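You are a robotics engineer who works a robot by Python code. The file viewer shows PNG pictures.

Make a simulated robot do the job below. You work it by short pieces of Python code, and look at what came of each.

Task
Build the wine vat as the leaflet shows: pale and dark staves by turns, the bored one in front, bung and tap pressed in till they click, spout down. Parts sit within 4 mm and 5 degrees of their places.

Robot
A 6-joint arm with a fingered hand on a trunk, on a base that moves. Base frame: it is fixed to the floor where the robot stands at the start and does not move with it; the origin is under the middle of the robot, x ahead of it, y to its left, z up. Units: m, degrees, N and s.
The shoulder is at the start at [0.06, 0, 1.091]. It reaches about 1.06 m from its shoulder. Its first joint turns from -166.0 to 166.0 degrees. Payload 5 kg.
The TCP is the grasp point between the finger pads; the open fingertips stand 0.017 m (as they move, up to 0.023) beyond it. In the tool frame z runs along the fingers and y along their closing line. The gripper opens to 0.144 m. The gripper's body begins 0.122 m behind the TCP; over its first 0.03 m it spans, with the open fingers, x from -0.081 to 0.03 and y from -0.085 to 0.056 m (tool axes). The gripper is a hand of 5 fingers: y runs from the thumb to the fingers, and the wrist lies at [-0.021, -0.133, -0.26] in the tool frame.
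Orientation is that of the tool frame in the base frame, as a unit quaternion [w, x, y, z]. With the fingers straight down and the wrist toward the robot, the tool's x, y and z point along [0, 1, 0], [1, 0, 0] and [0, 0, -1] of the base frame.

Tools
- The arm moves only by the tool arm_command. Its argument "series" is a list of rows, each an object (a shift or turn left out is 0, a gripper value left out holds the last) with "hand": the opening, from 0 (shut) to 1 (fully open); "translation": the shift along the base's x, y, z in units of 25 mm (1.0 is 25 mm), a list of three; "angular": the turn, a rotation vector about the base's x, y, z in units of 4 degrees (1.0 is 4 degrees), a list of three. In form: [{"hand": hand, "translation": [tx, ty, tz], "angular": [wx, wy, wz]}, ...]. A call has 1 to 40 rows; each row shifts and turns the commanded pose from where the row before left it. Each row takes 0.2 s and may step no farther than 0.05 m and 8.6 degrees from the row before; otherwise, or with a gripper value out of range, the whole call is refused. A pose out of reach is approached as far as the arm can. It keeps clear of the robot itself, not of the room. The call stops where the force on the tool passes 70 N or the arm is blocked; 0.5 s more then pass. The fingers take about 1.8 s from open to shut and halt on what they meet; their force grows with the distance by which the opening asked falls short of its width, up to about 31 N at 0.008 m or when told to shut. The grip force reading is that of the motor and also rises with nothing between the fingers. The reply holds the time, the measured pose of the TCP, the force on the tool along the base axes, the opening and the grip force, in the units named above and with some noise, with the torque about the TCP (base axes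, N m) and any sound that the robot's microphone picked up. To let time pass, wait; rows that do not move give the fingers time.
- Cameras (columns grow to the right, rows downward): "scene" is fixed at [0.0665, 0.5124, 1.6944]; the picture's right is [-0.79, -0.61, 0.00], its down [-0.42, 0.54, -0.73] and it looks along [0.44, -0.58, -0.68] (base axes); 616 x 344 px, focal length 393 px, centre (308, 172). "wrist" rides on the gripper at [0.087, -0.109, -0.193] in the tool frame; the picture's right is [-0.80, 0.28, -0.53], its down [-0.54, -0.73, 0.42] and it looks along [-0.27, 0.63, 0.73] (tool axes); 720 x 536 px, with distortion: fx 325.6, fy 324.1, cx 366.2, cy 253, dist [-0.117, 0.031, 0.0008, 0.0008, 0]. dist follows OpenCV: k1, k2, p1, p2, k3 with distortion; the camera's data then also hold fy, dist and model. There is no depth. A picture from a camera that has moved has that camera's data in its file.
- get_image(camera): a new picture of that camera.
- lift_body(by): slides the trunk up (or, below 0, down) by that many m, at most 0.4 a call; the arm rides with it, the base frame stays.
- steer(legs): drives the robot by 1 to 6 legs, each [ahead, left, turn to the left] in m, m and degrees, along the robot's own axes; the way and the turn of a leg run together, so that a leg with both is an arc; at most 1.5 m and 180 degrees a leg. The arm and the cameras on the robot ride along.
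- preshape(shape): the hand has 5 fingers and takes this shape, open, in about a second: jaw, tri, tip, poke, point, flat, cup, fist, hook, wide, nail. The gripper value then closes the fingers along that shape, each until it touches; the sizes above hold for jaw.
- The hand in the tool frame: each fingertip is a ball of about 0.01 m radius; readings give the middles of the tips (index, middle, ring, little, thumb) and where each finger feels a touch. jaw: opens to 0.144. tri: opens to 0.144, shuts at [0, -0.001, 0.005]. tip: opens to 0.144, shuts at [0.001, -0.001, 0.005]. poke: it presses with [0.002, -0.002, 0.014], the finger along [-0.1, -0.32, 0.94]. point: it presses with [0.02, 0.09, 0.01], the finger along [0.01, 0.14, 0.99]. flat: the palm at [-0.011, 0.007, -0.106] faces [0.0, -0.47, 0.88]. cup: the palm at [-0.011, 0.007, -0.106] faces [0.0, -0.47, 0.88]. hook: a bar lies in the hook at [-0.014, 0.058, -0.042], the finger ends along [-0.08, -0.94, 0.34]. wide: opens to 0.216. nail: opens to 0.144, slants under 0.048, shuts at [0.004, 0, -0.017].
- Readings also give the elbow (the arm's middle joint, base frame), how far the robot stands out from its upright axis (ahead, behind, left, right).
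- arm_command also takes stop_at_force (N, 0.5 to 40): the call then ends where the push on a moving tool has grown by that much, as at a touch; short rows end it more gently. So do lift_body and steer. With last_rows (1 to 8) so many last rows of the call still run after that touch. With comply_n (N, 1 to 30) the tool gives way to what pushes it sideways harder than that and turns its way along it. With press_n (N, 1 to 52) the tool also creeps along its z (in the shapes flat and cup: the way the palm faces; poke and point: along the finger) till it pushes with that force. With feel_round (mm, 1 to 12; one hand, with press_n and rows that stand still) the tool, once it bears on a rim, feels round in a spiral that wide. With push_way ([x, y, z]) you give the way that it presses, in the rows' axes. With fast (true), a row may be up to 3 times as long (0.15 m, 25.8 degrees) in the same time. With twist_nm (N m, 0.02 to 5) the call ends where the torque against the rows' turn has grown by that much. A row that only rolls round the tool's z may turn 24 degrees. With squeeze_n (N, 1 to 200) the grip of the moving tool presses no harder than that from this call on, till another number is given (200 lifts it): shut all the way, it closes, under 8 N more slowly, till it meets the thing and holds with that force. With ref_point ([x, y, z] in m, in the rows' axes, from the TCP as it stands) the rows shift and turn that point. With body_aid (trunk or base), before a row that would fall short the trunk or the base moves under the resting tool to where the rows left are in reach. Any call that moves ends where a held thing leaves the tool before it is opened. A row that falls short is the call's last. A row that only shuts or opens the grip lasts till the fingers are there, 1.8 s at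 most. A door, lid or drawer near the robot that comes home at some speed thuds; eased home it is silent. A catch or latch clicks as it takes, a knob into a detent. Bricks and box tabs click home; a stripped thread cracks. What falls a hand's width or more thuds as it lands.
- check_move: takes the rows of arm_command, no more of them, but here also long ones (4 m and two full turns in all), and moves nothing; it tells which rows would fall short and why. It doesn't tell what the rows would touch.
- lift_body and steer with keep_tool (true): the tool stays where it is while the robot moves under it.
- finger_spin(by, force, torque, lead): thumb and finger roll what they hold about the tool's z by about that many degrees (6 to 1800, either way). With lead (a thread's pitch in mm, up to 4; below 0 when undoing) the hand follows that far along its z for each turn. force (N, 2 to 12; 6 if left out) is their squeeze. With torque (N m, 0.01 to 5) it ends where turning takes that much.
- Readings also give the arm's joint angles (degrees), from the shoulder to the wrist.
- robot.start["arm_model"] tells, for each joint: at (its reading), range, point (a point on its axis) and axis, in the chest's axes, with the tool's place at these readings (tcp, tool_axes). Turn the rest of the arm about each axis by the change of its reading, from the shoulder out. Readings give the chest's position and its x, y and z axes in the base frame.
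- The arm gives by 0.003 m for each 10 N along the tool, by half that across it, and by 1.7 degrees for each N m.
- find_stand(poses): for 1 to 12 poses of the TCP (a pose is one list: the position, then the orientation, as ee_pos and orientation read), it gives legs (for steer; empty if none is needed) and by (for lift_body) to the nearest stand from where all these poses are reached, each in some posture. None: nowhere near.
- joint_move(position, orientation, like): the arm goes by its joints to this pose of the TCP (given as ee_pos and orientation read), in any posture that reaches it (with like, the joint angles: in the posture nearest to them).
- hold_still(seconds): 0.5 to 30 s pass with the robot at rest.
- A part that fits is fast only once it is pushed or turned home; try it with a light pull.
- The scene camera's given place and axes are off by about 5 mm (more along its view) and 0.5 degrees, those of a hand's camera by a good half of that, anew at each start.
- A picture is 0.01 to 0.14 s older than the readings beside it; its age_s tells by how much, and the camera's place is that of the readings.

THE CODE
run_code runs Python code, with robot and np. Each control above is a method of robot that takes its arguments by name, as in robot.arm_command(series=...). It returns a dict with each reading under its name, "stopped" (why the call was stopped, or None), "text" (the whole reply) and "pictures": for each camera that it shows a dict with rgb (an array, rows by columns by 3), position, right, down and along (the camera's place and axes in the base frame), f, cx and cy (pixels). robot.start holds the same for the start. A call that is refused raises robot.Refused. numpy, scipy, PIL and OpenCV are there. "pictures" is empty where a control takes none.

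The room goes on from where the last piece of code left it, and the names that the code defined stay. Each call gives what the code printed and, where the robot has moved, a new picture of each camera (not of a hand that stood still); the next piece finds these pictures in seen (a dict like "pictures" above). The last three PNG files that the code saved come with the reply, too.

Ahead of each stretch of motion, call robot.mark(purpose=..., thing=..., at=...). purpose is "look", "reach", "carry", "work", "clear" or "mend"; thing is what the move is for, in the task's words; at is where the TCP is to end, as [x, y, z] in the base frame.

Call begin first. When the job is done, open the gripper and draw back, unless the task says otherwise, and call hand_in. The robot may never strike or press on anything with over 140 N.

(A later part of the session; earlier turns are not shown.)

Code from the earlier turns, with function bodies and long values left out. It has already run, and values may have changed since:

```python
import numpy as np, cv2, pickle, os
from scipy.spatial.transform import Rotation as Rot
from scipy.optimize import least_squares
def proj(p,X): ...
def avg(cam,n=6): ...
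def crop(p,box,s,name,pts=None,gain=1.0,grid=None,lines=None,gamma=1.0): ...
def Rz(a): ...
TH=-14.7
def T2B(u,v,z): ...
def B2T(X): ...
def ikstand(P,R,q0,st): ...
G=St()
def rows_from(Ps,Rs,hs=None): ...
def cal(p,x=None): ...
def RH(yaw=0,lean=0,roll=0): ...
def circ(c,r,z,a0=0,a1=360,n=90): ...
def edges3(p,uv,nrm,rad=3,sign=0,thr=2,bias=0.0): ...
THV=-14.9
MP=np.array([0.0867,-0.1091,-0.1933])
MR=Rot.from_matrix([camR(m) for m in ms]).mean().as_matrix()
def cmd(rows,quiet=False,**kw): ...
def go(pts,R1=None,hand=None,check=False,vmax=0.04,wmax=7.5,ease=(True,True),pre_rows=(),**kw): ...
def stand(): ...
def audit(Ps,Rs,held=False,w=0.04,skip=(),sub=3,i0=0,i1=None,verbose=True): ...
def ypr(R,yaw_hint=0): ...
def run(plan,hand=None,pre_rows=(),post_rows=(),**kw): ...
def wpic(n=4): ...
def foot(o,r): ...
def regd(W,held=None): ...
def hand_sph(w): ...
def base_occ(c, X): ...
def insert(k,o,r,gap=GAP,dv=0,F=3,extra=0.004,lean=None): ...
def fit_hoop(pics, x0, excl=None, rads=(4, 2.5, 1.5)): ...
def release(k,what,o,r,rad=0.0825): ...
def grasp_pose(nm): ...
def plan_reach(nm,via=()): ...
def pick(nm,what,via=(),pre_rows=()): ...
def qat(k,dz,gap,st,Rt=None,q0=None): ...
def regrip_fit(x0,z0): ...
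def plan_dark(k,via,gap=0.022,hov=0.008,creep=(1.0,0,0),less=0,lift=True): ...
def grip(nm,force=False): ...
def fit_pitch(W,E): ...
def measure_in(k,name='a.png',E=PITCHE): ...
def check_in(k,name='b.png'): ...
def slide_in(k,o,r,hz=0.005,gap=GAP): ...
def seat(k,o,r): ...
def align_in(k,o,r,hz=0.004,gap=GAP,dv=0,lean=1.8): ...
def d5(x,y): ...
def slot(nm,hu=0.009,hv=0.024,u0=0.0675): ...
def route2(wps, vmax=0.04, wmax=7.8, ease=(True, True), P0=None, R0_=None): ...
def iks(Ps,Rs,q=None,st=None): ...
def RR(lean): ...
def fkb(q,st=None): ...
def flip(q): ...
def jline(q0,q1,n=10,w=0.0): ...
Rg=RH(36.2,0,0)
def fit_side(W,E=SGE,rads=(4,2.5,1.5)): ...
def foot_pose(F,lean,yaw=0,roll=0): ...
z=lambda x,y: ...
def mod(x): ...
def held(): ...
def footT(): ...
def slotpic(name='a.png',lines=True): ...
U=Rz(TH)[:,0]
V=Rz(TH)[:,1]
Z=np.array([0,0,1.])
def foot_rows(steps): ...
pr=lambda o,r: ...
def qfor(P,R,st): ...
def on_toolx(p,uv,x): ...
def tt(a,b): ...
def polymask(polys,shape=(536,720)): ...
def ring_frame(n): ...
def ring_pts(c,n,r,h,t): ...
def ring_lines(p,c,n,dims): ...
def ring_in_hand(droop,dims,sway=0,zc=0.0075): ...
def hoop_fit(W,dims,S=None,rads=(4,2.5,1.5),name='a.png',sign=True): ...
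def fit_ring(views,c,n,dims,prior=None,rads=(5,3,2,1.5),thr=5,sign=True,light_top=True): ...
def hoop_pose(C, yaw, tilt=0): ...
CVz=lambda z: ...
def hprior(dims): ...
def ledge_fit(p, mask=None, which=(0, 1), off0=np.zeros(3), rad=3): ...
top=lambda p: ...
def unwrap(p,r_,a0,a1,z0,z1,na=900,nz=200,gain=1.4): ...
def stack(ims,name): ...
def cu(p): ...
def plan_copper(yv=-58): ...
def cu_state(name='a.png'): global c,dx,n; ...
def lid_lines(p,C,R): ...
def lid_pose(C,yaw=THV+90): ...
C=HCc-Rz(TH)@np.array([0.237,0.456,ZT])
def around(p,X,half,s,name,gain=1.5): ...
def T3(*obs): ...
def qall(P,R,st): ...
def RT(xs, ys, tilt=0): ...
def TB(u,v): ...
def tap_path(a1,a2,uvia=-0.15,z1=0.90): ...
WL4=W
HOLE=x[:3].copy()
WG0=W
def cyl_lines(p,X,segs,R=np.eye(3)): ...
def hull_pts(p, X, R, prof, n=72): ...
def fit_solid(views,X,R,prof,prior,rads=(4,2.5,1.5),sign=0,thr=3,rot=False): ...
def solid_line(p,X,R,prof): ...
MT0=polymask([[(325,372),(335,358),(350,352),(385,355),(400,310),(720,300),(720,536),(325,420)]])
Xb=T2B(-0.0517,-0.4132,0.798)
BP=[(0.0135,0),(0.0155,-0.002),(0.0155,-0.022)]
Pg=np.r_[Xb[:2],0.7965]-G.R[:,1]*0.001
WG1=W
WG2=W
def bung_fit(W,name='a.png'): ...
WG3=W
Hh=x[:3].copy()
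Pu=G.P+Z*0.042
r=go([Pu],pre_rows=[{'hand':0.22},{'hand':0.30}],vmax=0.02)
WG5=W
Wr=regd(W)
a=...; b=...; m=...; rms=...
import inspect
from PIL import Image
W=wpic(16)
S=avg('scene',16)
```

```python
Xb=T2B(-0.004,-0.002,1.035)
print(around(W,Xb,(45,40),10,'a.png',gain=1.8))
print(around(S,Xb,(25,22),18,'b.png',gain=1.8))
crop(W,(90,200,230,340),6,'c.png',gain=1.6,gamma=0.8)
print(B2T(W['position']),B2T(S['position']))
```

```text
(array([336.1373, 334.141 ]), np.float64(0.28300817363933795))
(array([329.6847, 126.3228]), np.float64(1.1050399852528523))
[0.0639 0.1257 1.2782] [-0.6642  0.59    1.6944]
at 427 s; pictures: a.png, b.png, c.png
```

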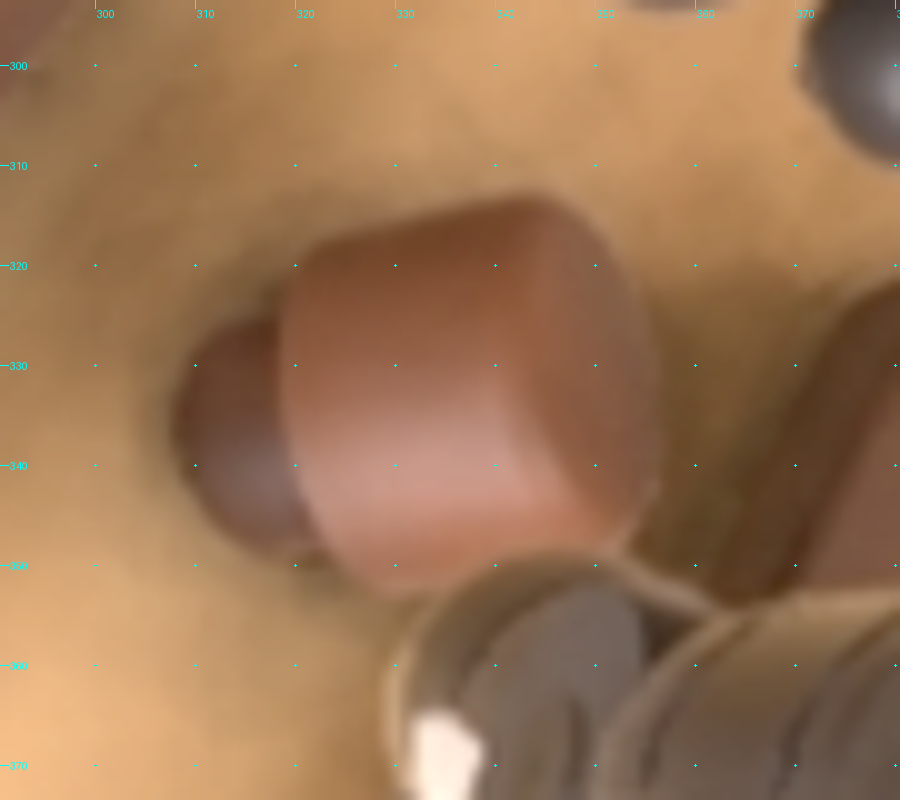

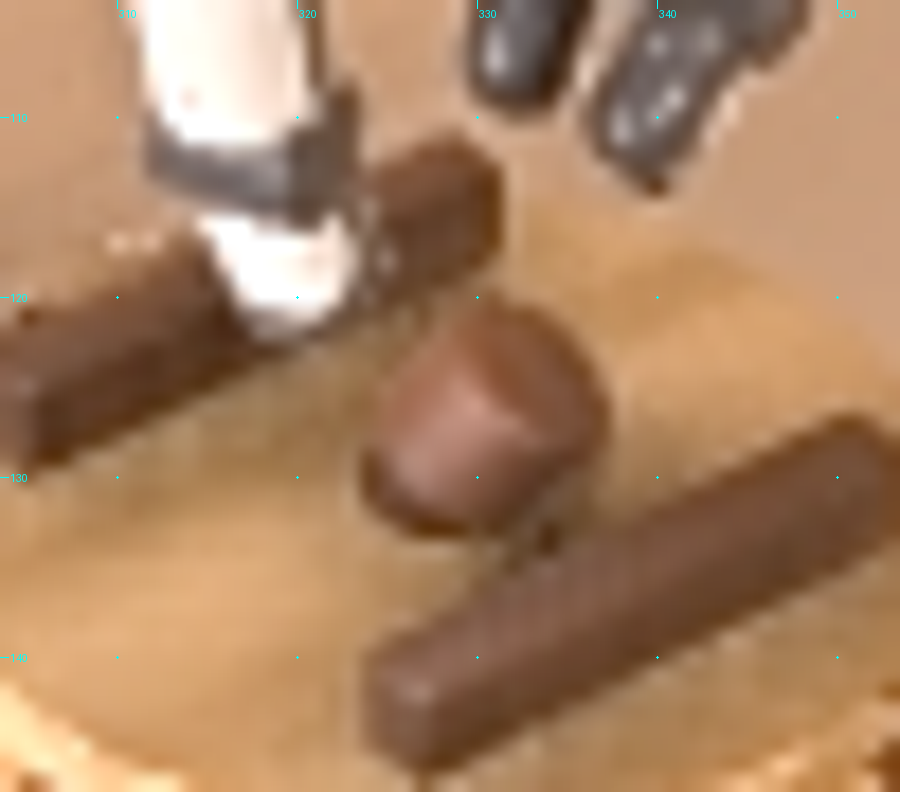

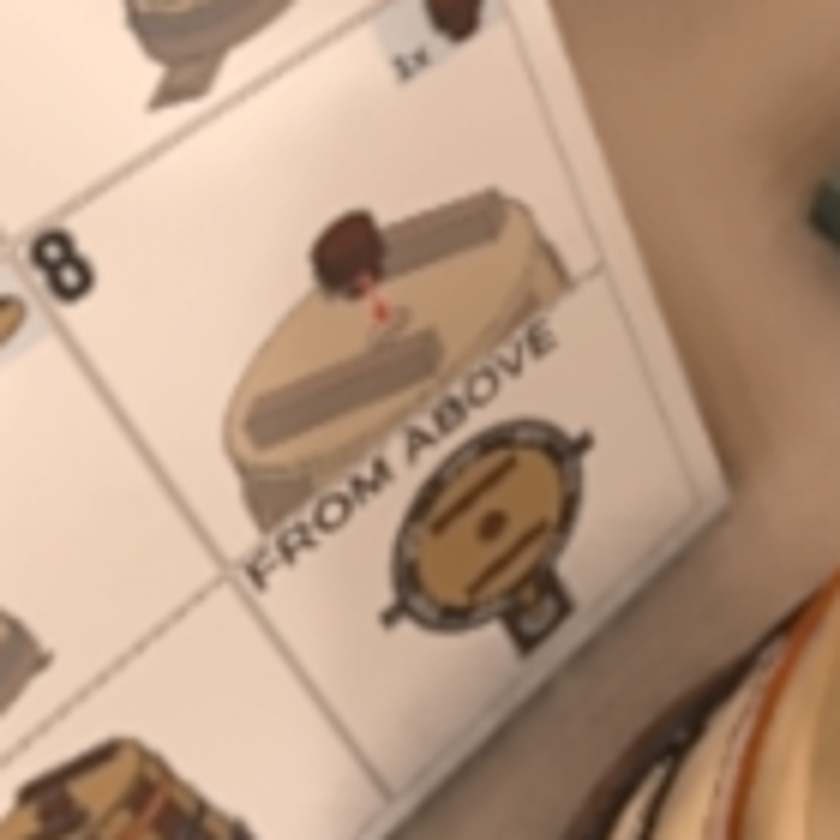

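```python
def fit_free(views,X,R,prof,rads=(4,3,2,1.5),thr=2,prior=None):
    x=np.r_[X,0,0,0]
    mk=lambda x:(x[:3],Rot.from_rotvec(x[3:]*40).as_matrix()@R)
    for rad in rads:
        obs=[]; Xc_,Rc=mk(x)
        for p,mask,wt in views:
            Lp,nr=hull_pts(p,Xc_,Rc,prof); uv=proj(cal(p),Xc_+Lp@Rc.T); e,ok,g=edges3(p,uv,nr,rad=rad*wt,sign=0,thr=thr)
            if mask is not None:
                ii=np.clip(uv.round().astype(int),0,[mask.shape[1]-1,mask.shape[0]-1]); ok&=mask[ii[:,1],ii[:,0]]==0
            obs.append((cal(p),Lp,nr,e,ok))
        def f(x):
            a,b=mk(x); return np.concatenate([((proj(q,a+Lp@b.T)-e)*nr).sum(1)[ok] for q,Lp,nr,e,ok in obs]+[prior(a,b) if prior else [],x[3:]/0.02])
        s=least_squares(f,x,x_scale=.001,loss='soft_l1',f_scale=0.4); x=s.x
    a,b=mk(x); return a,b,float(np.sqrt(np.mean(s.fun**2))),len(s.fun)
Wr=regd(W)
mk_=np.zeros(W['rgb'].shape[:2],np.uint8); import cv2
cv2.circle(mk_,(347,366),20,1,-1)
out=[]
for tl in (20,30,40):
  for az in (180,215,250):
    ax=np.cos(np.radians(az))*U+np.sin(np.radians(az))*V
    Rb=Rot.from_rotvec(np.cross(Z,ax)*np.radians(tl)).as_matrix()
    Xt=T2B(-0.001,0,1.017)+Rb[:,2]*0.031
    a,b,rms,n=fit_free([(Wr,mk_,1)],Xt,Rb,BP,rads=(6,4,3,2,1.5))
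    zz=b[:,2]; print(tl,az,B2T(a).round(4),'tilt',np.degrees(np.arccos(zz[2])).round(1),'az',np.degrees(np.arctan2(zz@V,zz@U)).round(0),round(rms,2),n, 'axis at z1.017',B2T(a-zz*(a[2]-1.017)/zz[2]).round(4),round((a[2]-1.017)/zz[2],4))
    out.append((rms,a,b))
rms,a,b=min(out,key=lambda o:o[0])
cc=lambda p,a,b,r,z:proj(cal(p),a+circ(np.zeros(3),r,z)@b.T)
crop(Wr,(291,294,381,374),10,'a.png',gain=1.8,gamma=.75,lines=[solid_line(Wr,a,b,BP),cc(Wr,a,b,0.0135,0),cc(Wr,a,b,0.010,-0.036),cc(Wr,T2B(-0.001,0,1.017),np.eye(3),0.0112,0)])
crop(S,(304,104,354,148),18,'b.png',gain=1.8,gamma=.75,lines=[solid_line(S,a,b,BP),cc(S,a,b,0.0135,0)])
```

```text
reg [ 1.9 -1.1 -0. ] 0.14 31
20 180 [-0.0126 -0.0093  1.0419] tilt 35.5 az -140.0 0.29 85 axis at z1.017 [0.001  0.0022 1.017 ] 0.0306
20 215 [-0.0121 -0.0084  1.0436] tilt 35.8 az -140.0 0.27 87 axis at z1.017 [0.0025 0.0041 1.017 ] 0.0328
20 250 [-0.0126 -0.0093  1.0419] tilt 35.7 az -140.0 0.31 86 axis at z1.017 [0.001  0.0023 1.017 ] 0.0307
30 180 [-0.0126 -0.0092  1.0421] tilt 35.7 az -140.0 0.31 87 axis at z1.017 [0.0011 0.0024 1.017 ] 0.0309
30 215 [-0.0121 -0.0083  1.0437] tilt 35.9 az -140.0 0.27 87 axis at z1.017 [0.0026 0.0042 1.017 ] 0.033
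30 250 [-0.0126 -0.0093  1.0419] tilt 35.8 az -140.0 0.29 85 axis at z1.017 [0.0011 0.0023 1.017 ] 0.0307
40 180 [-0.0126 -0.0093  1.042 ] tilt 35.8 az -140.0 0.29 85 axis at z1.017 [0.0011 0.0024 1.017 ] 0.0308
40 215 [-0.0117 -0.0074  1.0457] tilt 37.1 az -139.0 0.28 86 axis at z1.017 [0.0048 0.0068 1.017 ] 0.036
40 250 [-0.0111 -0.0062  1.0478] tilt 37.7 az -139.0 0.28 88 axis at z1.017 [0.007  0.0093 1.017 ] 0.0389
at 427 s; pictures: a.png, b.png
```

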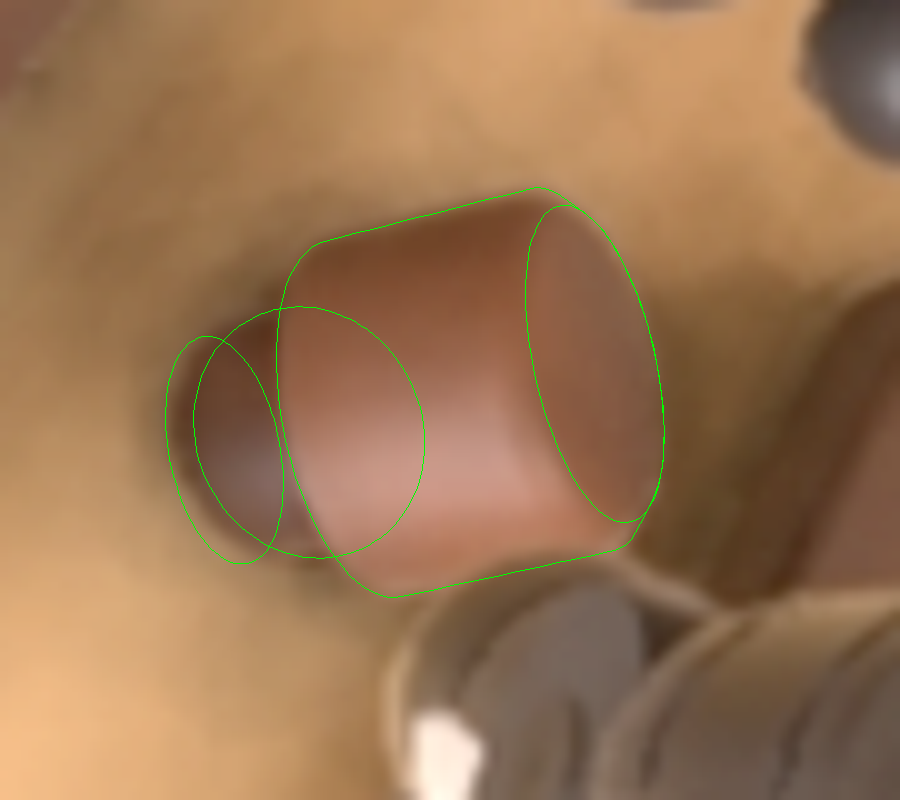

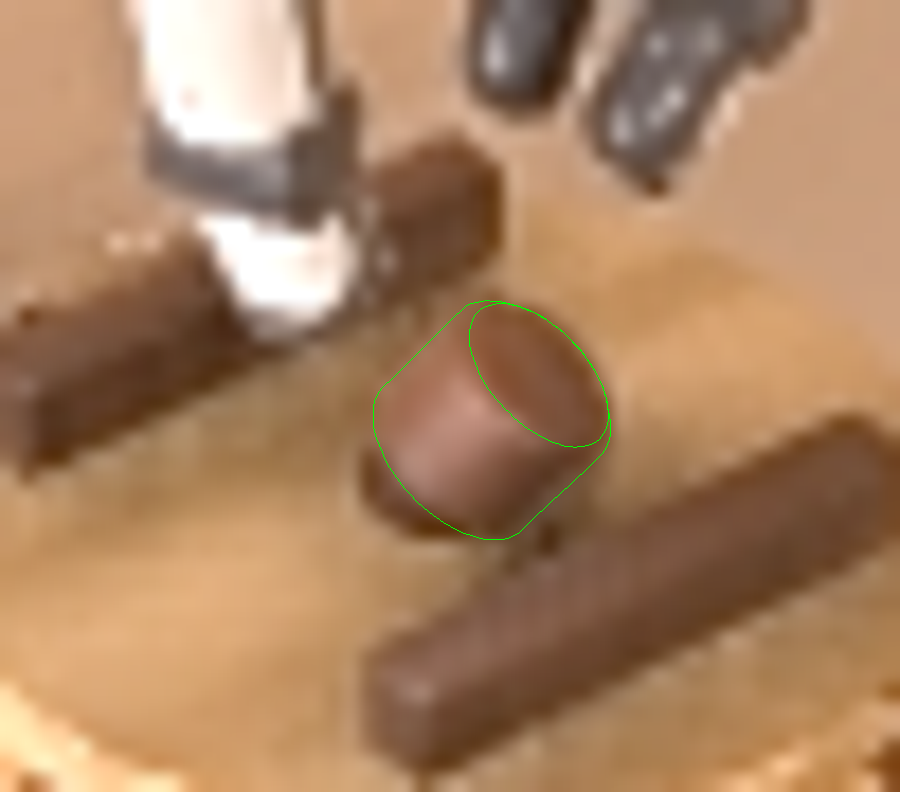

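```python
names=[k for k,v in list(globals().items()) if isinstance(v,dict) and 'rgb' in v]
print(names)
print(B2T(HOLE),B2T(Hh), G.bc)
```

```text
['p', 'S0', 'W0', 'q', 'Wa', 'Sa', 'W1', 'S1', 'W2', 'S2', 'tc', 'W3', 'W4', 'W5', 'S5', 'W6', 'S6', 'W7', 'S7', 'tcn', 'W8', 'S8', 'W', 'W9', 'S9', 'W9c', 'WF5', 'Wx', 'WB0', 'WB2', 'WB5', 'WF6', 'Wc', 'S10', 'wc_', 'W11', 'S11', 'W12', 'S12', 'W13', 'S13', 'W14', 'S14', 'W14c', 'W15', 'W13c', 'W11c', 'W12c', 'S', 'Wq', 'Sq', 'Wring', 'WF3', 'WF4', 'Wd', 'Sd', 'WH', 'WH2', 'WS1', 'WS3', 'WS4', 'WS5', 'WS6', 'WK1', 'WV1', 'WW1', 'SW1', 'WW2', 'WB_1', 'SB1', 'Wr', 'Sr', 'WB_2', 'SB2', 'W1r', 'WC0', 'WC1', 'Wc0', 'WC2', 'SC2', 'WC3', 'WC4', 'WC5', 'WC6', 'WC7', 'A', 'B', 'Cc', 'WL0', 'SL0', 'WL1', 'WL2', 'SL2', 'WL3', 'WL3r', 'WL4', 'SL4', 'WG0', 'WG1', 'WG2', 'WG3', 'WG5', 'SG5']
[-0.0011 -0.0005  1.0174] [-0.0008  0.0005  1.0172] [ 0.0017  0.0039 -0.0007]
at 427 s; pictures: none, as the robot has not moved
```

```python
def panel(items,name,half=(45,40),s=6,gain=1.8):
    ims=[]
    for p,X in items:
        uv=proj(cal(p),np.atleast_2d(X))[0]; x0=int(uv[0]-half[0]); y0=int(uv[1]-half[1])
        crop(p,(x0,y0,x0+2*half[0],y0+2*half[1]),s,'tmp.png',gain=gain,gamma=.75,pts=[uv]); ims.append(Image.open('tmp.png').copy())
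    w,h=ims[0].size; nc=min(3,len(ims)); nr=(len(ims)+nc-1)//nc
    o=Image.new('RGB',(w*nc,h*nr))
    for i,im in enumerate(ims): o.paste(im,((i%nc)*w,(i//nc)*h))
    o.save(name)
def tcp_of(p):
    Rr=(np.linalg.inv(MR)@np.array([p['right'],p['down'],p['along']])).T
    return p['position']-Rr@MP,Rr
for n in ('WL4','WG0','WG1','WG2','WG3','WG5'):
    P_,R_=tcp_of(globals()[n]); print(n,B2T(P_).round(4),np.round(ypr(R_,-80),1))
panel([(WG0,tcp_of(WG0)[0]-Z*0.02),(WG1,tcp_of(WG1)[0]-Z*0.02),(WG2,tcp_of(WG2)[0]-Z*0.02),(WG3,HOLE),(WL4,HOLE),(WG5,HOLE)],'a.png',half=(50,50),s=5)
```

```text
WL4 [0.0009 0.0001 1.0801] [-0.1 -0.1  0.1]
WG0 [-0.0522 -0.4093  0.8245] [-15.1   0.2   0. ]
WG1 [-0.0536 -0.4124  0.7973] [-15.1   0.3   0. ]
WG2 [-0.0533 -0.4123  0.8364] [-15.2   0.4   0.1]
WG3 [-0.0033  0.0035  1.0605] [-80.    0.1  -0.1]
WG5 [-0.002   0.0031  1.0848] [-80.1  -0.1   0.2]
at 427 s; pictures: tmp.png, a.png
```

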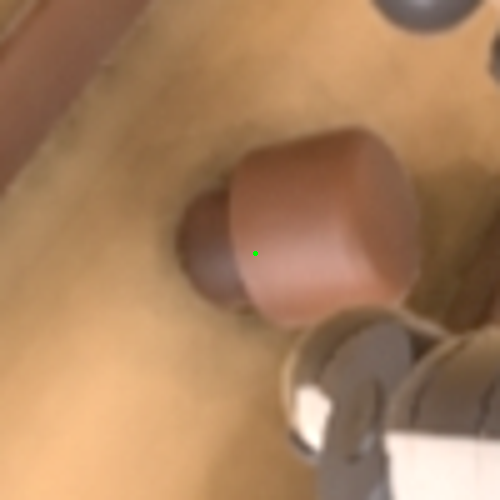

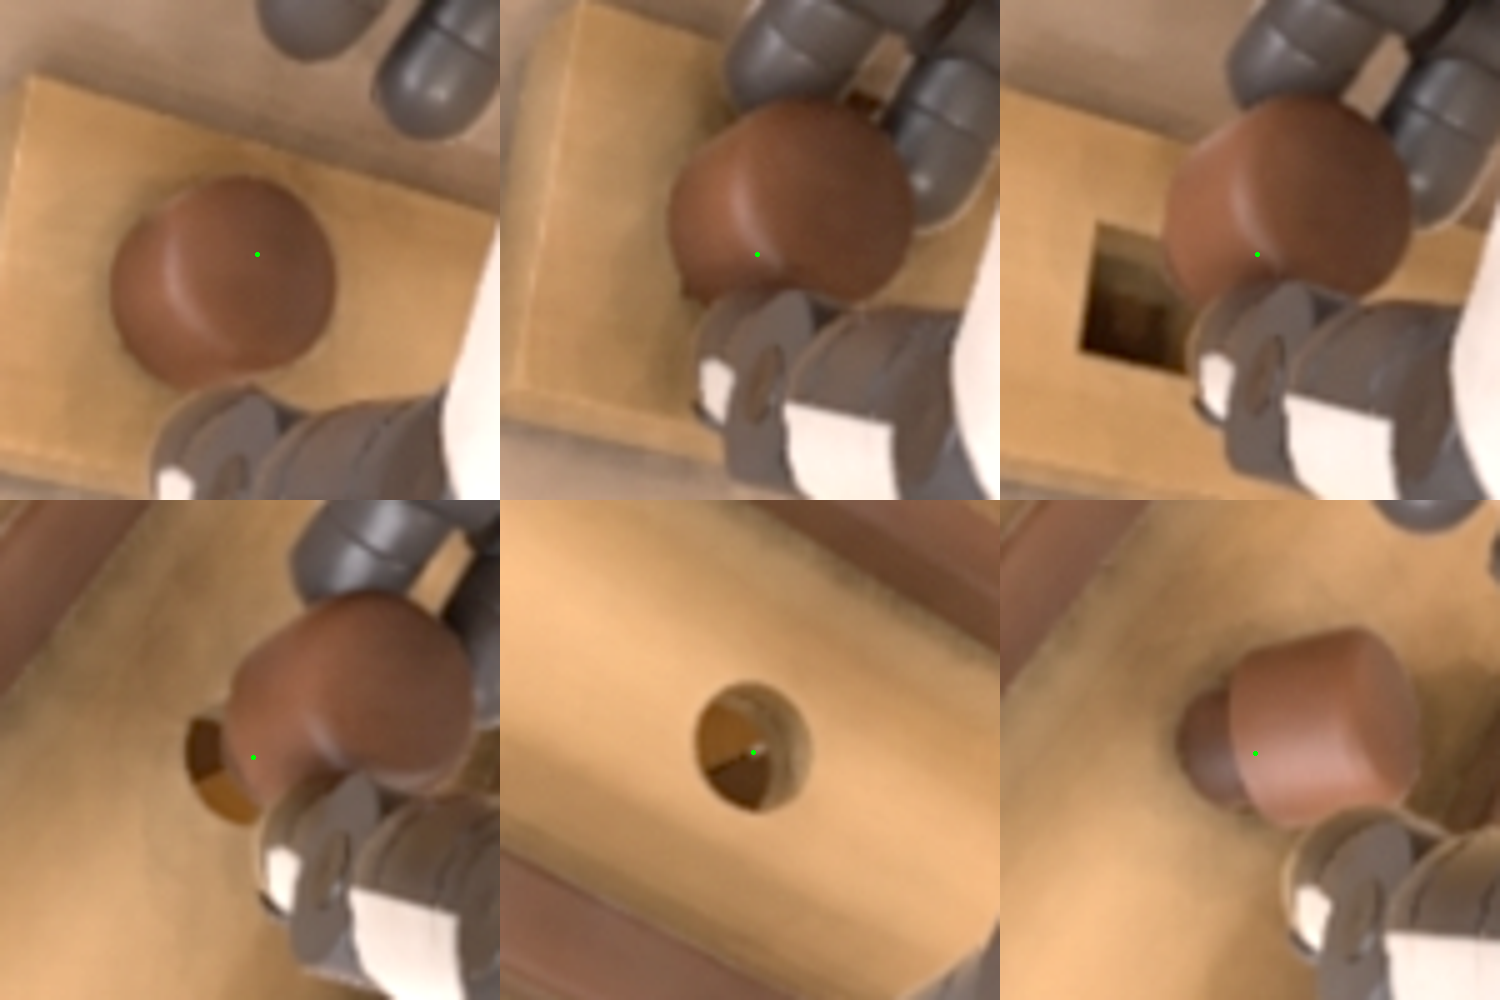

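```python
def warp_to(p,z,ur,vr,res=0.00025,gain=1.8):
    us=np.arange(ur[1],ur[0],-res); vs=np.arange(vr[1],vr[0],-res)
    uu,vv=np.meshgrid(us,vs,indexing='ij'); X=C+uu[...,None]*U+vv[...,None]*V+z*Z
    uv=proj(cal(p),X.reshape(-1,3)).reshape(*uu.shape,2).astype(np.float32)
    a=cv2.remap(p['rgb'],uv[...,0],uv[...,1],cv2.INTER_CUBIC).astype(float)
    return np.clip(255*(a*gain/255)**.75,0,255).astype(np.uint8)
ims=[]
for p in (WG3,W):
    a=warp_to(p,1.017,(-0.1,0.1),(-0.1,0.1)); a=np.ascontiguousarray(a)
    cv2.circle(a,(400,404),int(0.0112/0.00025),(0,255,0),1); cv2.circle(a,(400,404),int(0.083/0.00025),(0,255,0),1)
    ims.append(a)
Image.fromarray(np.concatenate(ims,1)).save('a.png')
uv=proj(cal(WL4),HOLE[None])[0].astype(int)
crop(WL4,(uv[0]-20,uv[1]-20,uv[0]+20,uv[1]+20),20,'b.png',gain=2.2,gamma=.75)
crop(W,(296,314,340,358),20,'c.png',gain=3,gamma=.75)
```

```text
at 427 s; pictures: a.png, b.png, c.png
```

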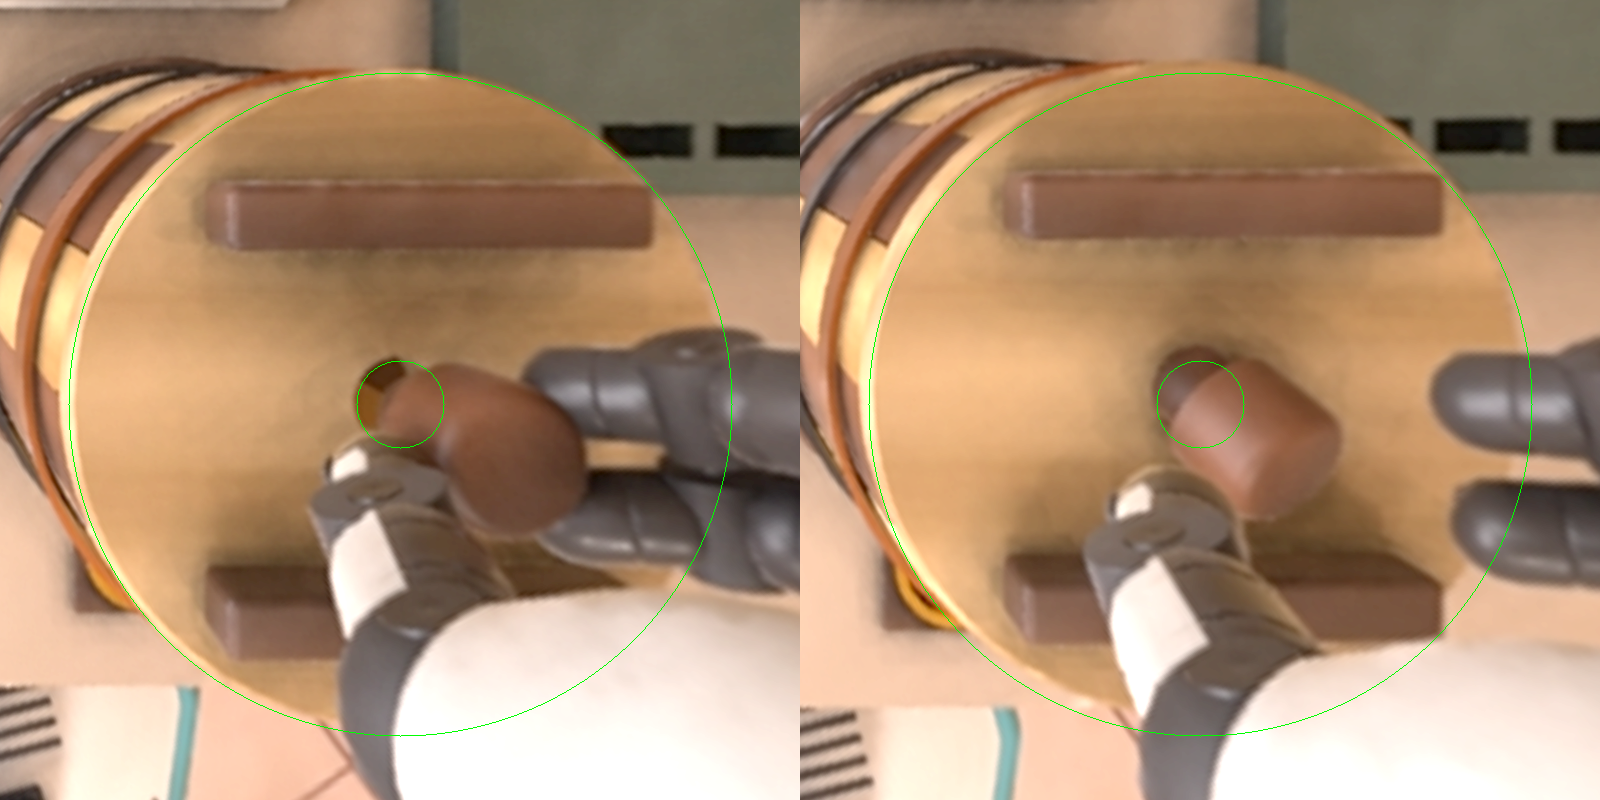

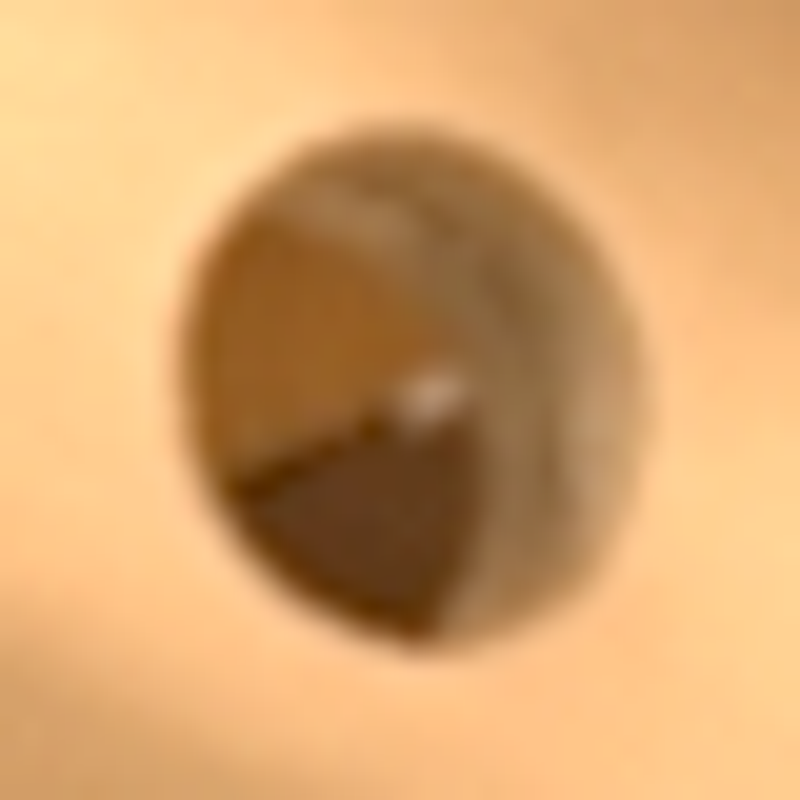

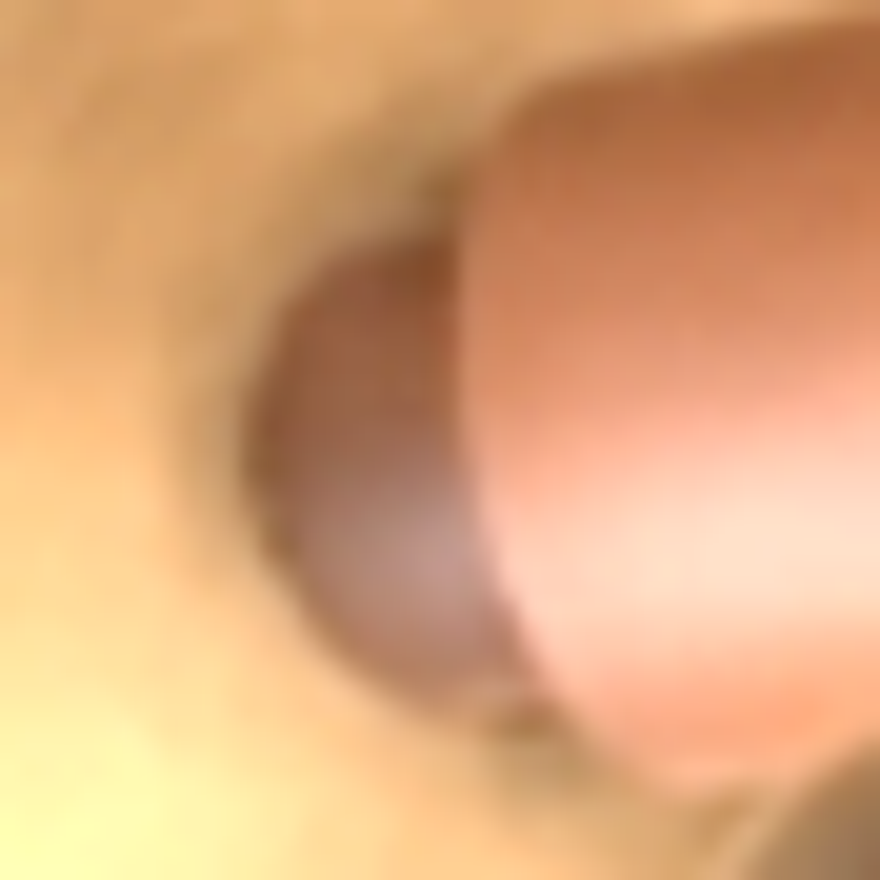

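```python
def low_prior(zl):
    def pr(a,b):
        zz=b[:,2]; return np.r_[((a-0.022*zz)[2]-0.0155*np.sqrt(1-zz[2]**2)-zl)/0.0002]
    return pr
a0=a+(W['position']-Wr['position'])
aB,bB,rms,n=fit_free([(W,mk_,1)],a0,b,BP,rads=(3,2,1.5),prior=low_prior(1.0172))
def ax_(b): zz=b[:,2]; return np.degrees(np.arccos(zz[2])).round(1),np.degrees(np.arctan2(zz@V,zz@U)).round(0)
print(B2T(aB).round(4),ax_(bB),rms)
def tiltR(zz): 
    k=np.cross(Z,zz); return Rot.from_rotvec(k/np.linalg.norm(k)*np.arccos(zz[2])).as_matrix()
Rg=tiltR(bB[:,2])@RH(-50); Pg=aB-Rg@G.bc; Ppre=Pg-Rg[:,2]*0.026
print(B2T(Pg).round(4),B2T(Ppre).round(4))
for t in G.r['fingertips']: print(B2T(Pg+Rg@np.array(t)).round(4))
plan=route2([(Ppre,Rg)],vmax=0.02,wmax=7)
print(len(plan[0])); audit(plan[0],plan[1],w=0.042)
print(robot.check_move(series=rows_from(plan[0],plan[1]))['text'][:300])
# fingertip paths
for P_,R_ in zip(plan[0],plan[1]): print([B2T(P_+R_@np.array(G.r['fingertips'][i])).round(3).tolist() for i in (0,1,4)])
```

```text
Traceback (most recent call last):
  File "code187", line 6, in <module>
    aB,bB,rms,n=fit_free([(W,mk_,1)],a0,b,BP,rads=(3,2,1.5),prior=low_prior(1.0172))
                ~~~~~~~~^^^^^^^^^^^^^^^^^^^^^^^^^^^^^^^^^^^^^^^^^^^^^^^^^^^^^^^^^^^^
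  File "code182", line 2, in fit_free
    x=np.r_[X,0,0,0]
      ~~~~~^^^^^^^^^
ValueError: all the input arrays must have same number of dimensions, but the array at index 0 has 3 dimension(s) and the array at index 1 has 1 dimension(s)
at 427 s; pictures: none, as the robot has not moved
```

```python
_,a0,b=min(out,key=lambda o:o[0]); a0=a0+(W['position']-Wr['position'])
aB,bB,rms,n=fit_free([(W,mk_,1)],a0,b,BP,rads=(3,2,1.5),prior=low_prior(1.0172))
def ax_(b): zz=b[:,2]; return np.degrees(np.arccos(zz[2])).round(1),np.degrees(np.arctan2(zz@V,zz@U)).round(0)
print(B2T(aB).round(4),ax_(bB),rms)
def tiltR(zz): 
    k=np.cross(Z,zz); return Rot.from_rotvec(k/np.linalg.norm(k)*np.arccos(zz[2])).as_matrix()
Rg=tiltR(bB[:,2])@RH(-50); Pg=aB-Rg@G.bc; Ppre=Pg-Rg[:,2]*0.026
print(B2T(Pg).round(4),B2T(Ppre).round(4))
for t in G.r['fingertips']: print(B2T(Pg+Rg@np.array(t)).round(4))
plan=route2([(Ppre,Rg)],vmax=0.02,wmax=7)
print(len(plan[0])); audit(plan[0],plan[1],w=0.042)
print(robot.check_move(series=rows_from(plan[0],plan[1]))['text'][:300])
for P_,R_ in zip(plan[0],plan[1]): print([B2T(P_+R_@np.array(G.r['fingertips'][i])).round(3).tolist() for i in (0,1,4)])
```

```text
[-0.0099 -0.0088  1.0441] (np.float64(36.0), np.float64(-139.0)) 0.2862063914586106
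[-0.0132 -0.0064  1.0425] [-0.0247 -0.0164  1.0636]
[ 0.0184 -0.0221  1.0453]
[ 0.0016 -0.0348  1.0307]
[-0.0768 -0.0466  1.0866]
[-0.0916 -0.0582  1.0846]
[-0.0312  0.0192  1.0389]
10
clear: 45 42 37 32 27 23 19 16 15
margin min 10.6 minJ5 26.0 max dq [ 6.  5.  0.  5. 26. 11. 26.] end [ 49. -20.   0. 136.  39.  27. -14.]
every row is in reach
fingertips at the last pose, as now bent (base frame): [[0.557, -0.259, 1.066], [0.538, -0.267, 1.051], [0.459, -0.259, 1.107], [0.442, -0.265, 1.105], [0.519, -0.206, 1.06]]
[[0.017, -0.026, 1.079], [-0.009, -0.03, 1.08], [-0.007, 0.034, 1.08]]
[[0.016, -0.027, 1.078], [-0.009, -0.031, 1.078], [-0.009, 0.033, 1.079]]
[[0.016, -0.028, 1.076], [-0.009, -0.033, 1.075], [-0.013, 0.031, 1.078]]
[[0.015, -0.029, 1.074], [-0.009, -0.036, 1.07], [-0.018, 0.027, 1.075]]
[[0.014, -0.029, 1.072], [-0.01, -0.038, 1.066], [-0.023, 0.024, 1.072]]
[[0.012, -0.03, 1.07], [-0.01, -0.04, 1.062], [-0.028, 0.02, 1.069]]
[[0.011, -0.031, 1.069], [-0.01, -0.042, 1.058], [-0.033, 0.017, 1.066]]
[[0.009, -0.031, 1.067], [-0.01, -0.043, 1.055], [-0.038, 0.013, 1.063]]
[[0.007, -0.032, 1.067], [-0.01, -0.044, 1.053], [-0.041, 0.01, 1.061]]
[[0.007, -0.032, 1.066], [-0.01, -0.045, 1.052], [-0.043, 0.009, 1.06]]
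at 427 s; pictures: scene, wrist
```

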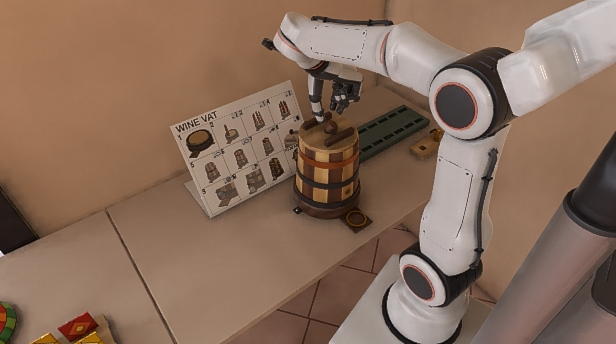

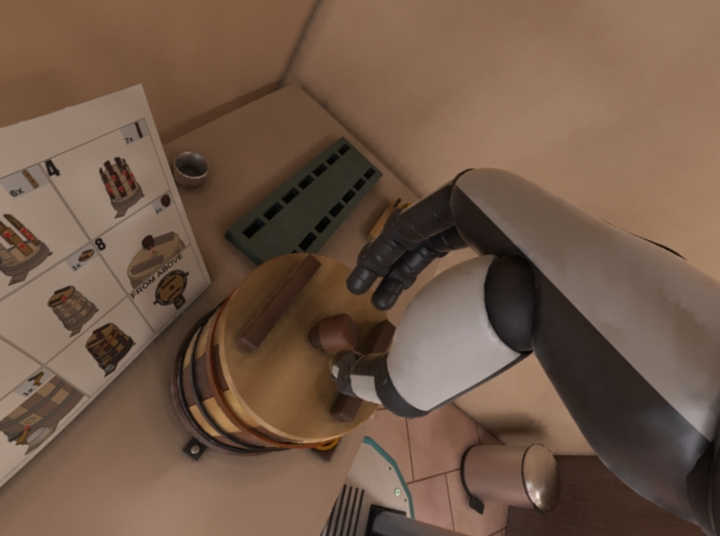

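```python
LC=T2B(0.0015,0.0005,1.0172)
def lid_clear(X,r=0.01):
    t=B2T(X)-B2T(LC); out=[t[2]-r]
    for s in (1,-1):
        d=np.maximum(np.abs(t-np.array([s*0.0472,0,0.009]))-np.array([0.007,0.048,0.009]),0); out.append(np.linalg.norm(d)-r)
    return min(out)
def tips(w): h=w/2+0.0105; return np.array([[0.0128,h+0.0005,0.0058],[-0.0128,h,0.0053],[0,-h,0.0047],[0,-h-0.009,-0.012]])
zz=bB[:,2]; k=np.cross(Z,zz); k/=np.linalg.norm(k)
for tl in (28,32,36):
    for yw in (-50,-55,-60):
        Rg=Rot.from_rotvec(k*np.radians(tl)).as_matrix()@RH(yw)
        Xg=aB-zz*0.0057; Pg=Xg-Rg@np.array([G.bc[0],G.bc[1],0.005])
        cl=[min(lid_clear(Pg-Rg[:,2]*s+Rg@t,0.01 if i<3 else 0.013) for s in np.arange(0,0.027,0.002)) for i,t in enumerate(tips(0.036))]
        q,e=ikstand(Pg,Rg,np.array([40,-15,0,130,20,35,0.]),stand())
        print(tl,yw,(np.array(cl)*1e3).round(1),q.round(),round(e,4))
print(robot.get_image(camera='wrist').get('clock'))
```

```text
28 -50 [16.6  5.1  0.   5.7] [ 41. -18.   0. 134.  11.  23.  14.] 0.0
28 -55 [15.6  4.1  2.3  7.4] [ 39. -18.   0. 133.  -1.  25.  30.] 0.0001
28 -60 [14.5  3.2  4.7  9.3] [ 37. -17.   0. 132. -10.  28.  42.] 0.0
32 -50 [17.   4.2 -0.   5.1] [ 43. -18.   0. 136.  28.  22.  -0.] 0.0
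32 -55 [16.1  3.1  2.3  7. ] [ 41. -18.   0. 135.  14.  23.  18.] 0.0
32 -60 [14.9  2.1  4.7  8.9] [ 40. -18.   0. 134.   2.  25.  33.] 0.0
36 -50 [17.5  3.3 -0.1  4.3] [ 46. -18.   0. 138.  44.  22. -16.] 0.0
36 -55 [16.7  2.1  2.3  6.4] [ 44. -18.   0. 137.  31.  22.   3.] 0.0
36 -60 [15.3  1.   4.7  8.6] [ 42. -18.   0. 136.  17.  23.  20.] 0.0
None
at 427 s; pictures: none, as the robot has not moved
```

```python
Rg=Rot.from_rotvec(k*np.radians(32)).as_matrix()@RH(-58)
Xg=aB-zz*0.0057; Pg=Xg-Rg@np.array([G.bc[0],G.bc[1],0.005]); Ppre=Pg-Rg[:,2]*0.023
plan=route2([(Ppre,Rg)],vmax=0.02,wmax=6)
audit(plan[0],plan[1],w=0.036)
print(min(np.linalg.norm(P_+R_@t-aB) for P_,R_ in zip(plan[0],plan[1]) for t in tips(0.036)))
robot.mark(purpose='mend',thing='bung',at=[float(x) for x in Pg])
r=run(plan,hand=0.037/0.144); assert not r['stopped']
WG6=wpic(8)
crop(WG6,(270,260,430,400),6,'a.png',gain=1.7,gamma=.75,lines=[solid_line(WG6,aB,bB,BP),cc(WG6,LC,np.eye(3),0.0112,0)]+lid_lines(WG6,LC,Rz(TH+90))[2:])
```

```text
clear: 46 43 38 34 29 25 21 18 17
margin min 13.9 minJ5 28.0 max dq [ 5.  4.  0.  5. 15.  9. 13.] end [ 42. -20.   0. 133.   7.  28.  23.]
0.03208576249001579
t 428.9 stop None T [-0.0224 -0.0136  1.0629] F [0.1, -0.4, 1.0]  M [-0.04, -0.02, 0.0] w 0.0336 ff 0.0 q [42, -20, 0, 133, 6, 29, 23]
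   err mm [-0.3  0.2  0.3] deg [-0.02  0.09  0.14] rows 9
at 429 s; pictures: scene, wrist, a.png
```

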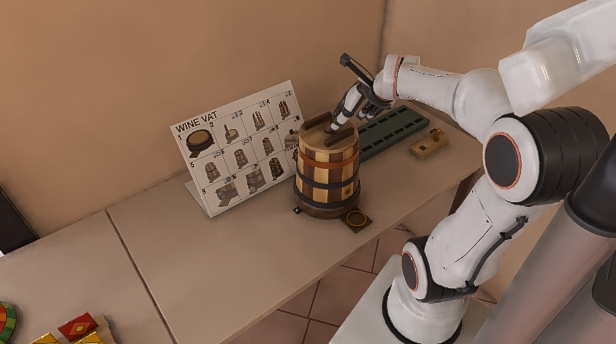

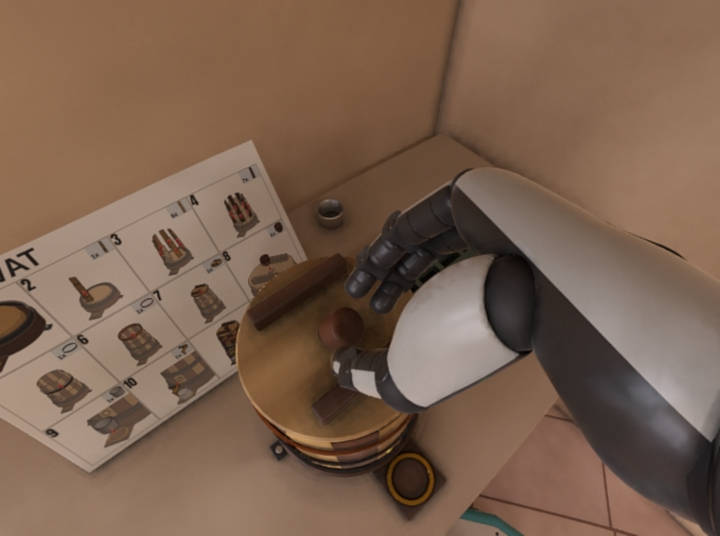

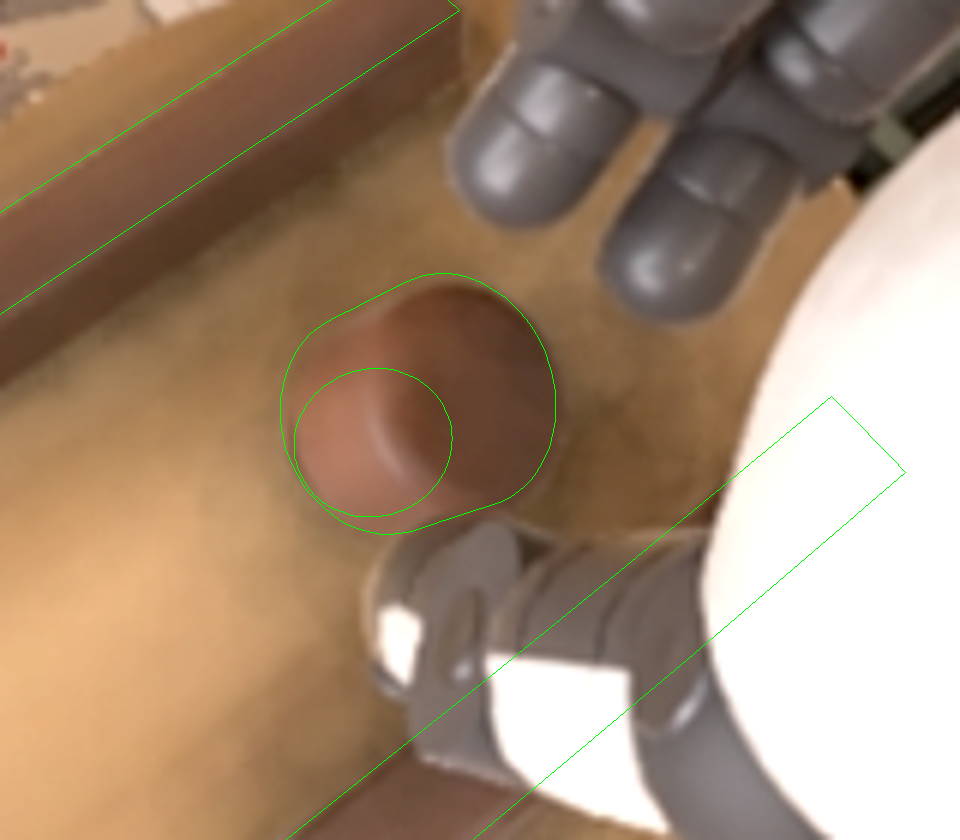

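```python
print(G.r['fingertips'])
mk6=np.zeros(W['rgb'].shape[:2],np.uint8); cv2.circle(mk6,(349,364),20,1,-1)
def pr6(a,b): return np.r_[low_prior(1.0172)(a,b),np.cross(b[:,2],zz)/0.02]
a6,b6,rms,n=fit_free([(WG6,mk6,1)],aB,bB,BP,rads=(4,3,2,1.5),prior=pr6)
print(B2T(a6).round(4),ax_(b6),rms,n,'shift',((a6-aB)*1e3).round(1),'tool',(G.R.T@(a6-aB)*1e3).round(1))
d=a6-aB
crop(WG6,(230,240,430,440),5,'a.png',gain=1.7,gamma=.75,lines=[solid_line(WG6,a6,b6,BP)]+lid_lines(WG6,LC+d,Rz(TH+90)))
Xg=a6-b6[:,2]*0.0057; Pg=Xg-Rg@np.array([G.bc[0],G.bc[1],0.005]); print((G.R.T@(Pg-G.P)*1e3).round(1))
```

```text
[[0.0126, 0.028, 0.0063], [-0.012, 0.0276, 0.006], [-0.0345, -0.0106, -0.0794], [-0.0523, -0.0119, -0.0882], [0.0001, -0.0285, 0.0034]]
[-0.0116 -0.0093  1.0441] (np.float64(36.8), np.float64(-140.0)) 0.6610769785134386 75 shift [-1.8 -0.  -0. ] tool [-1.5 -0.5 -0.9]
[-1.3 -0.1 22.5]
at 429 s; pictures: a.png
```

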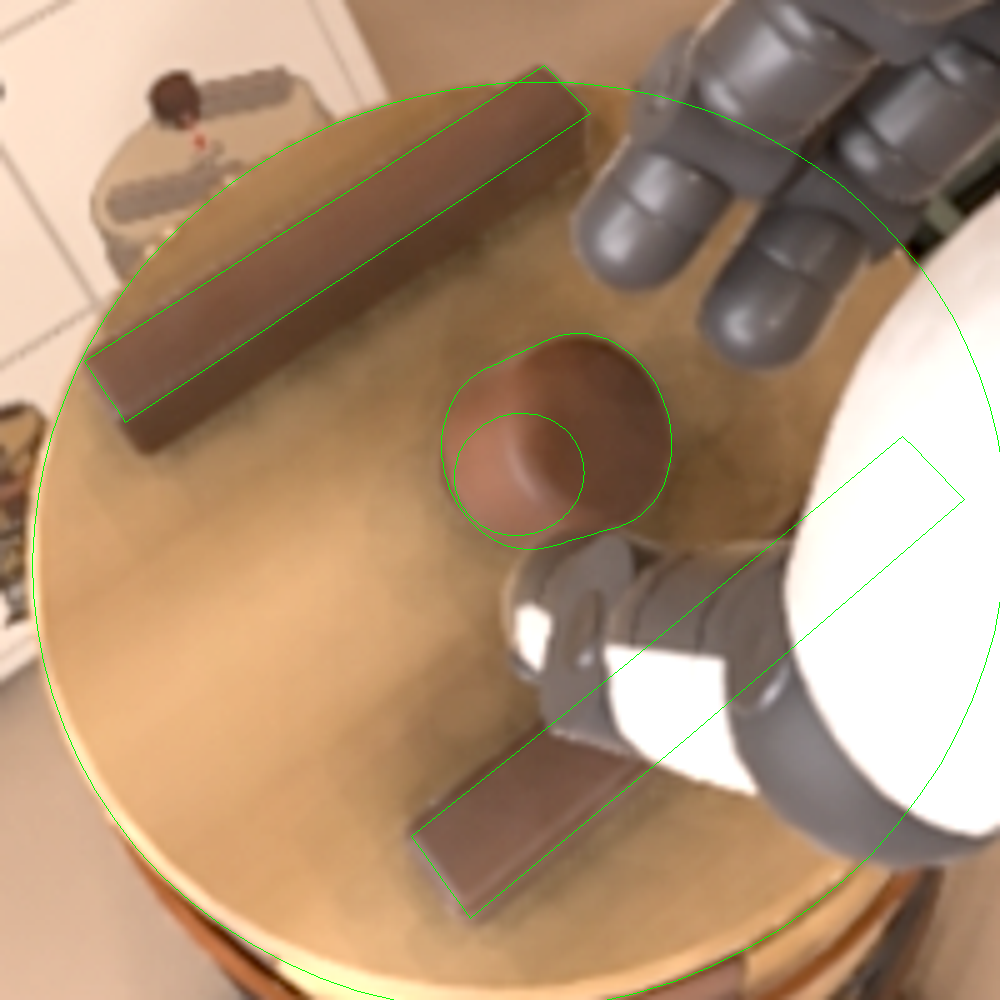

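```python
Pg=Pg+Rg[:,1]*0.0005
robot.mark(purpose='mend',thing='bung',at=[float(x) for x in Pg])
r=go([Pg],R1=Rg,vmax=0.006,stop_at_force=4)
WG7=wpic(4)
if not r['stopped']:
    r=cmd([{'hand':0.0}],squeeze_n=14); print(r.get('touch'),r['fingertips'])
WG8=wpic(8)
panel([(WG7,a6),(WG8,a6)],'a.png',half=(60,60),s=6)
```

```text
t 430.6 stop None T [-0.0144 -0.0067  1.0431] F [1.0, 0.0, 1.6]  M [0.03, 0.01, -0.02] w 0.0353 ff 0.1 q [40, -18, 0, 134, 6, 25, 27]
   err mm [-0.3  0.1 -0.1] deg [-0.04  0.12  0.1 ] rows 6
t 431.7 stop None T [-0.0147 -0.0068  1.043 ] F [0.7, -0.5, 0.7] [0.09, -0.47, 0.39] M [0.01, 0.02, 0.01] w 0.0215 ff 10.0 q [40, -18, 0, 134, 6, 24, 27]
   err mm [-0.2 -0.  -0.1] deg [-0.06  0.06  0.05] rows 1
[[0.0082, 0.0138, 0.0081], [-0.0068, 0.014, 0.0062], None, None, [-0.0008, -0.0154, 0.0046]] [[0.0124, 0.0205, 0.0061], [-0.0116, 0.0196, 0.0046], [-0.0353, -0.0097, -0.0816], [-0.0505, -0.0111, -0.0901], [-0.001, -0.0239, 0.0036]]
at 432 s; pictures: scene, wrist, tmp.png, a.png
```

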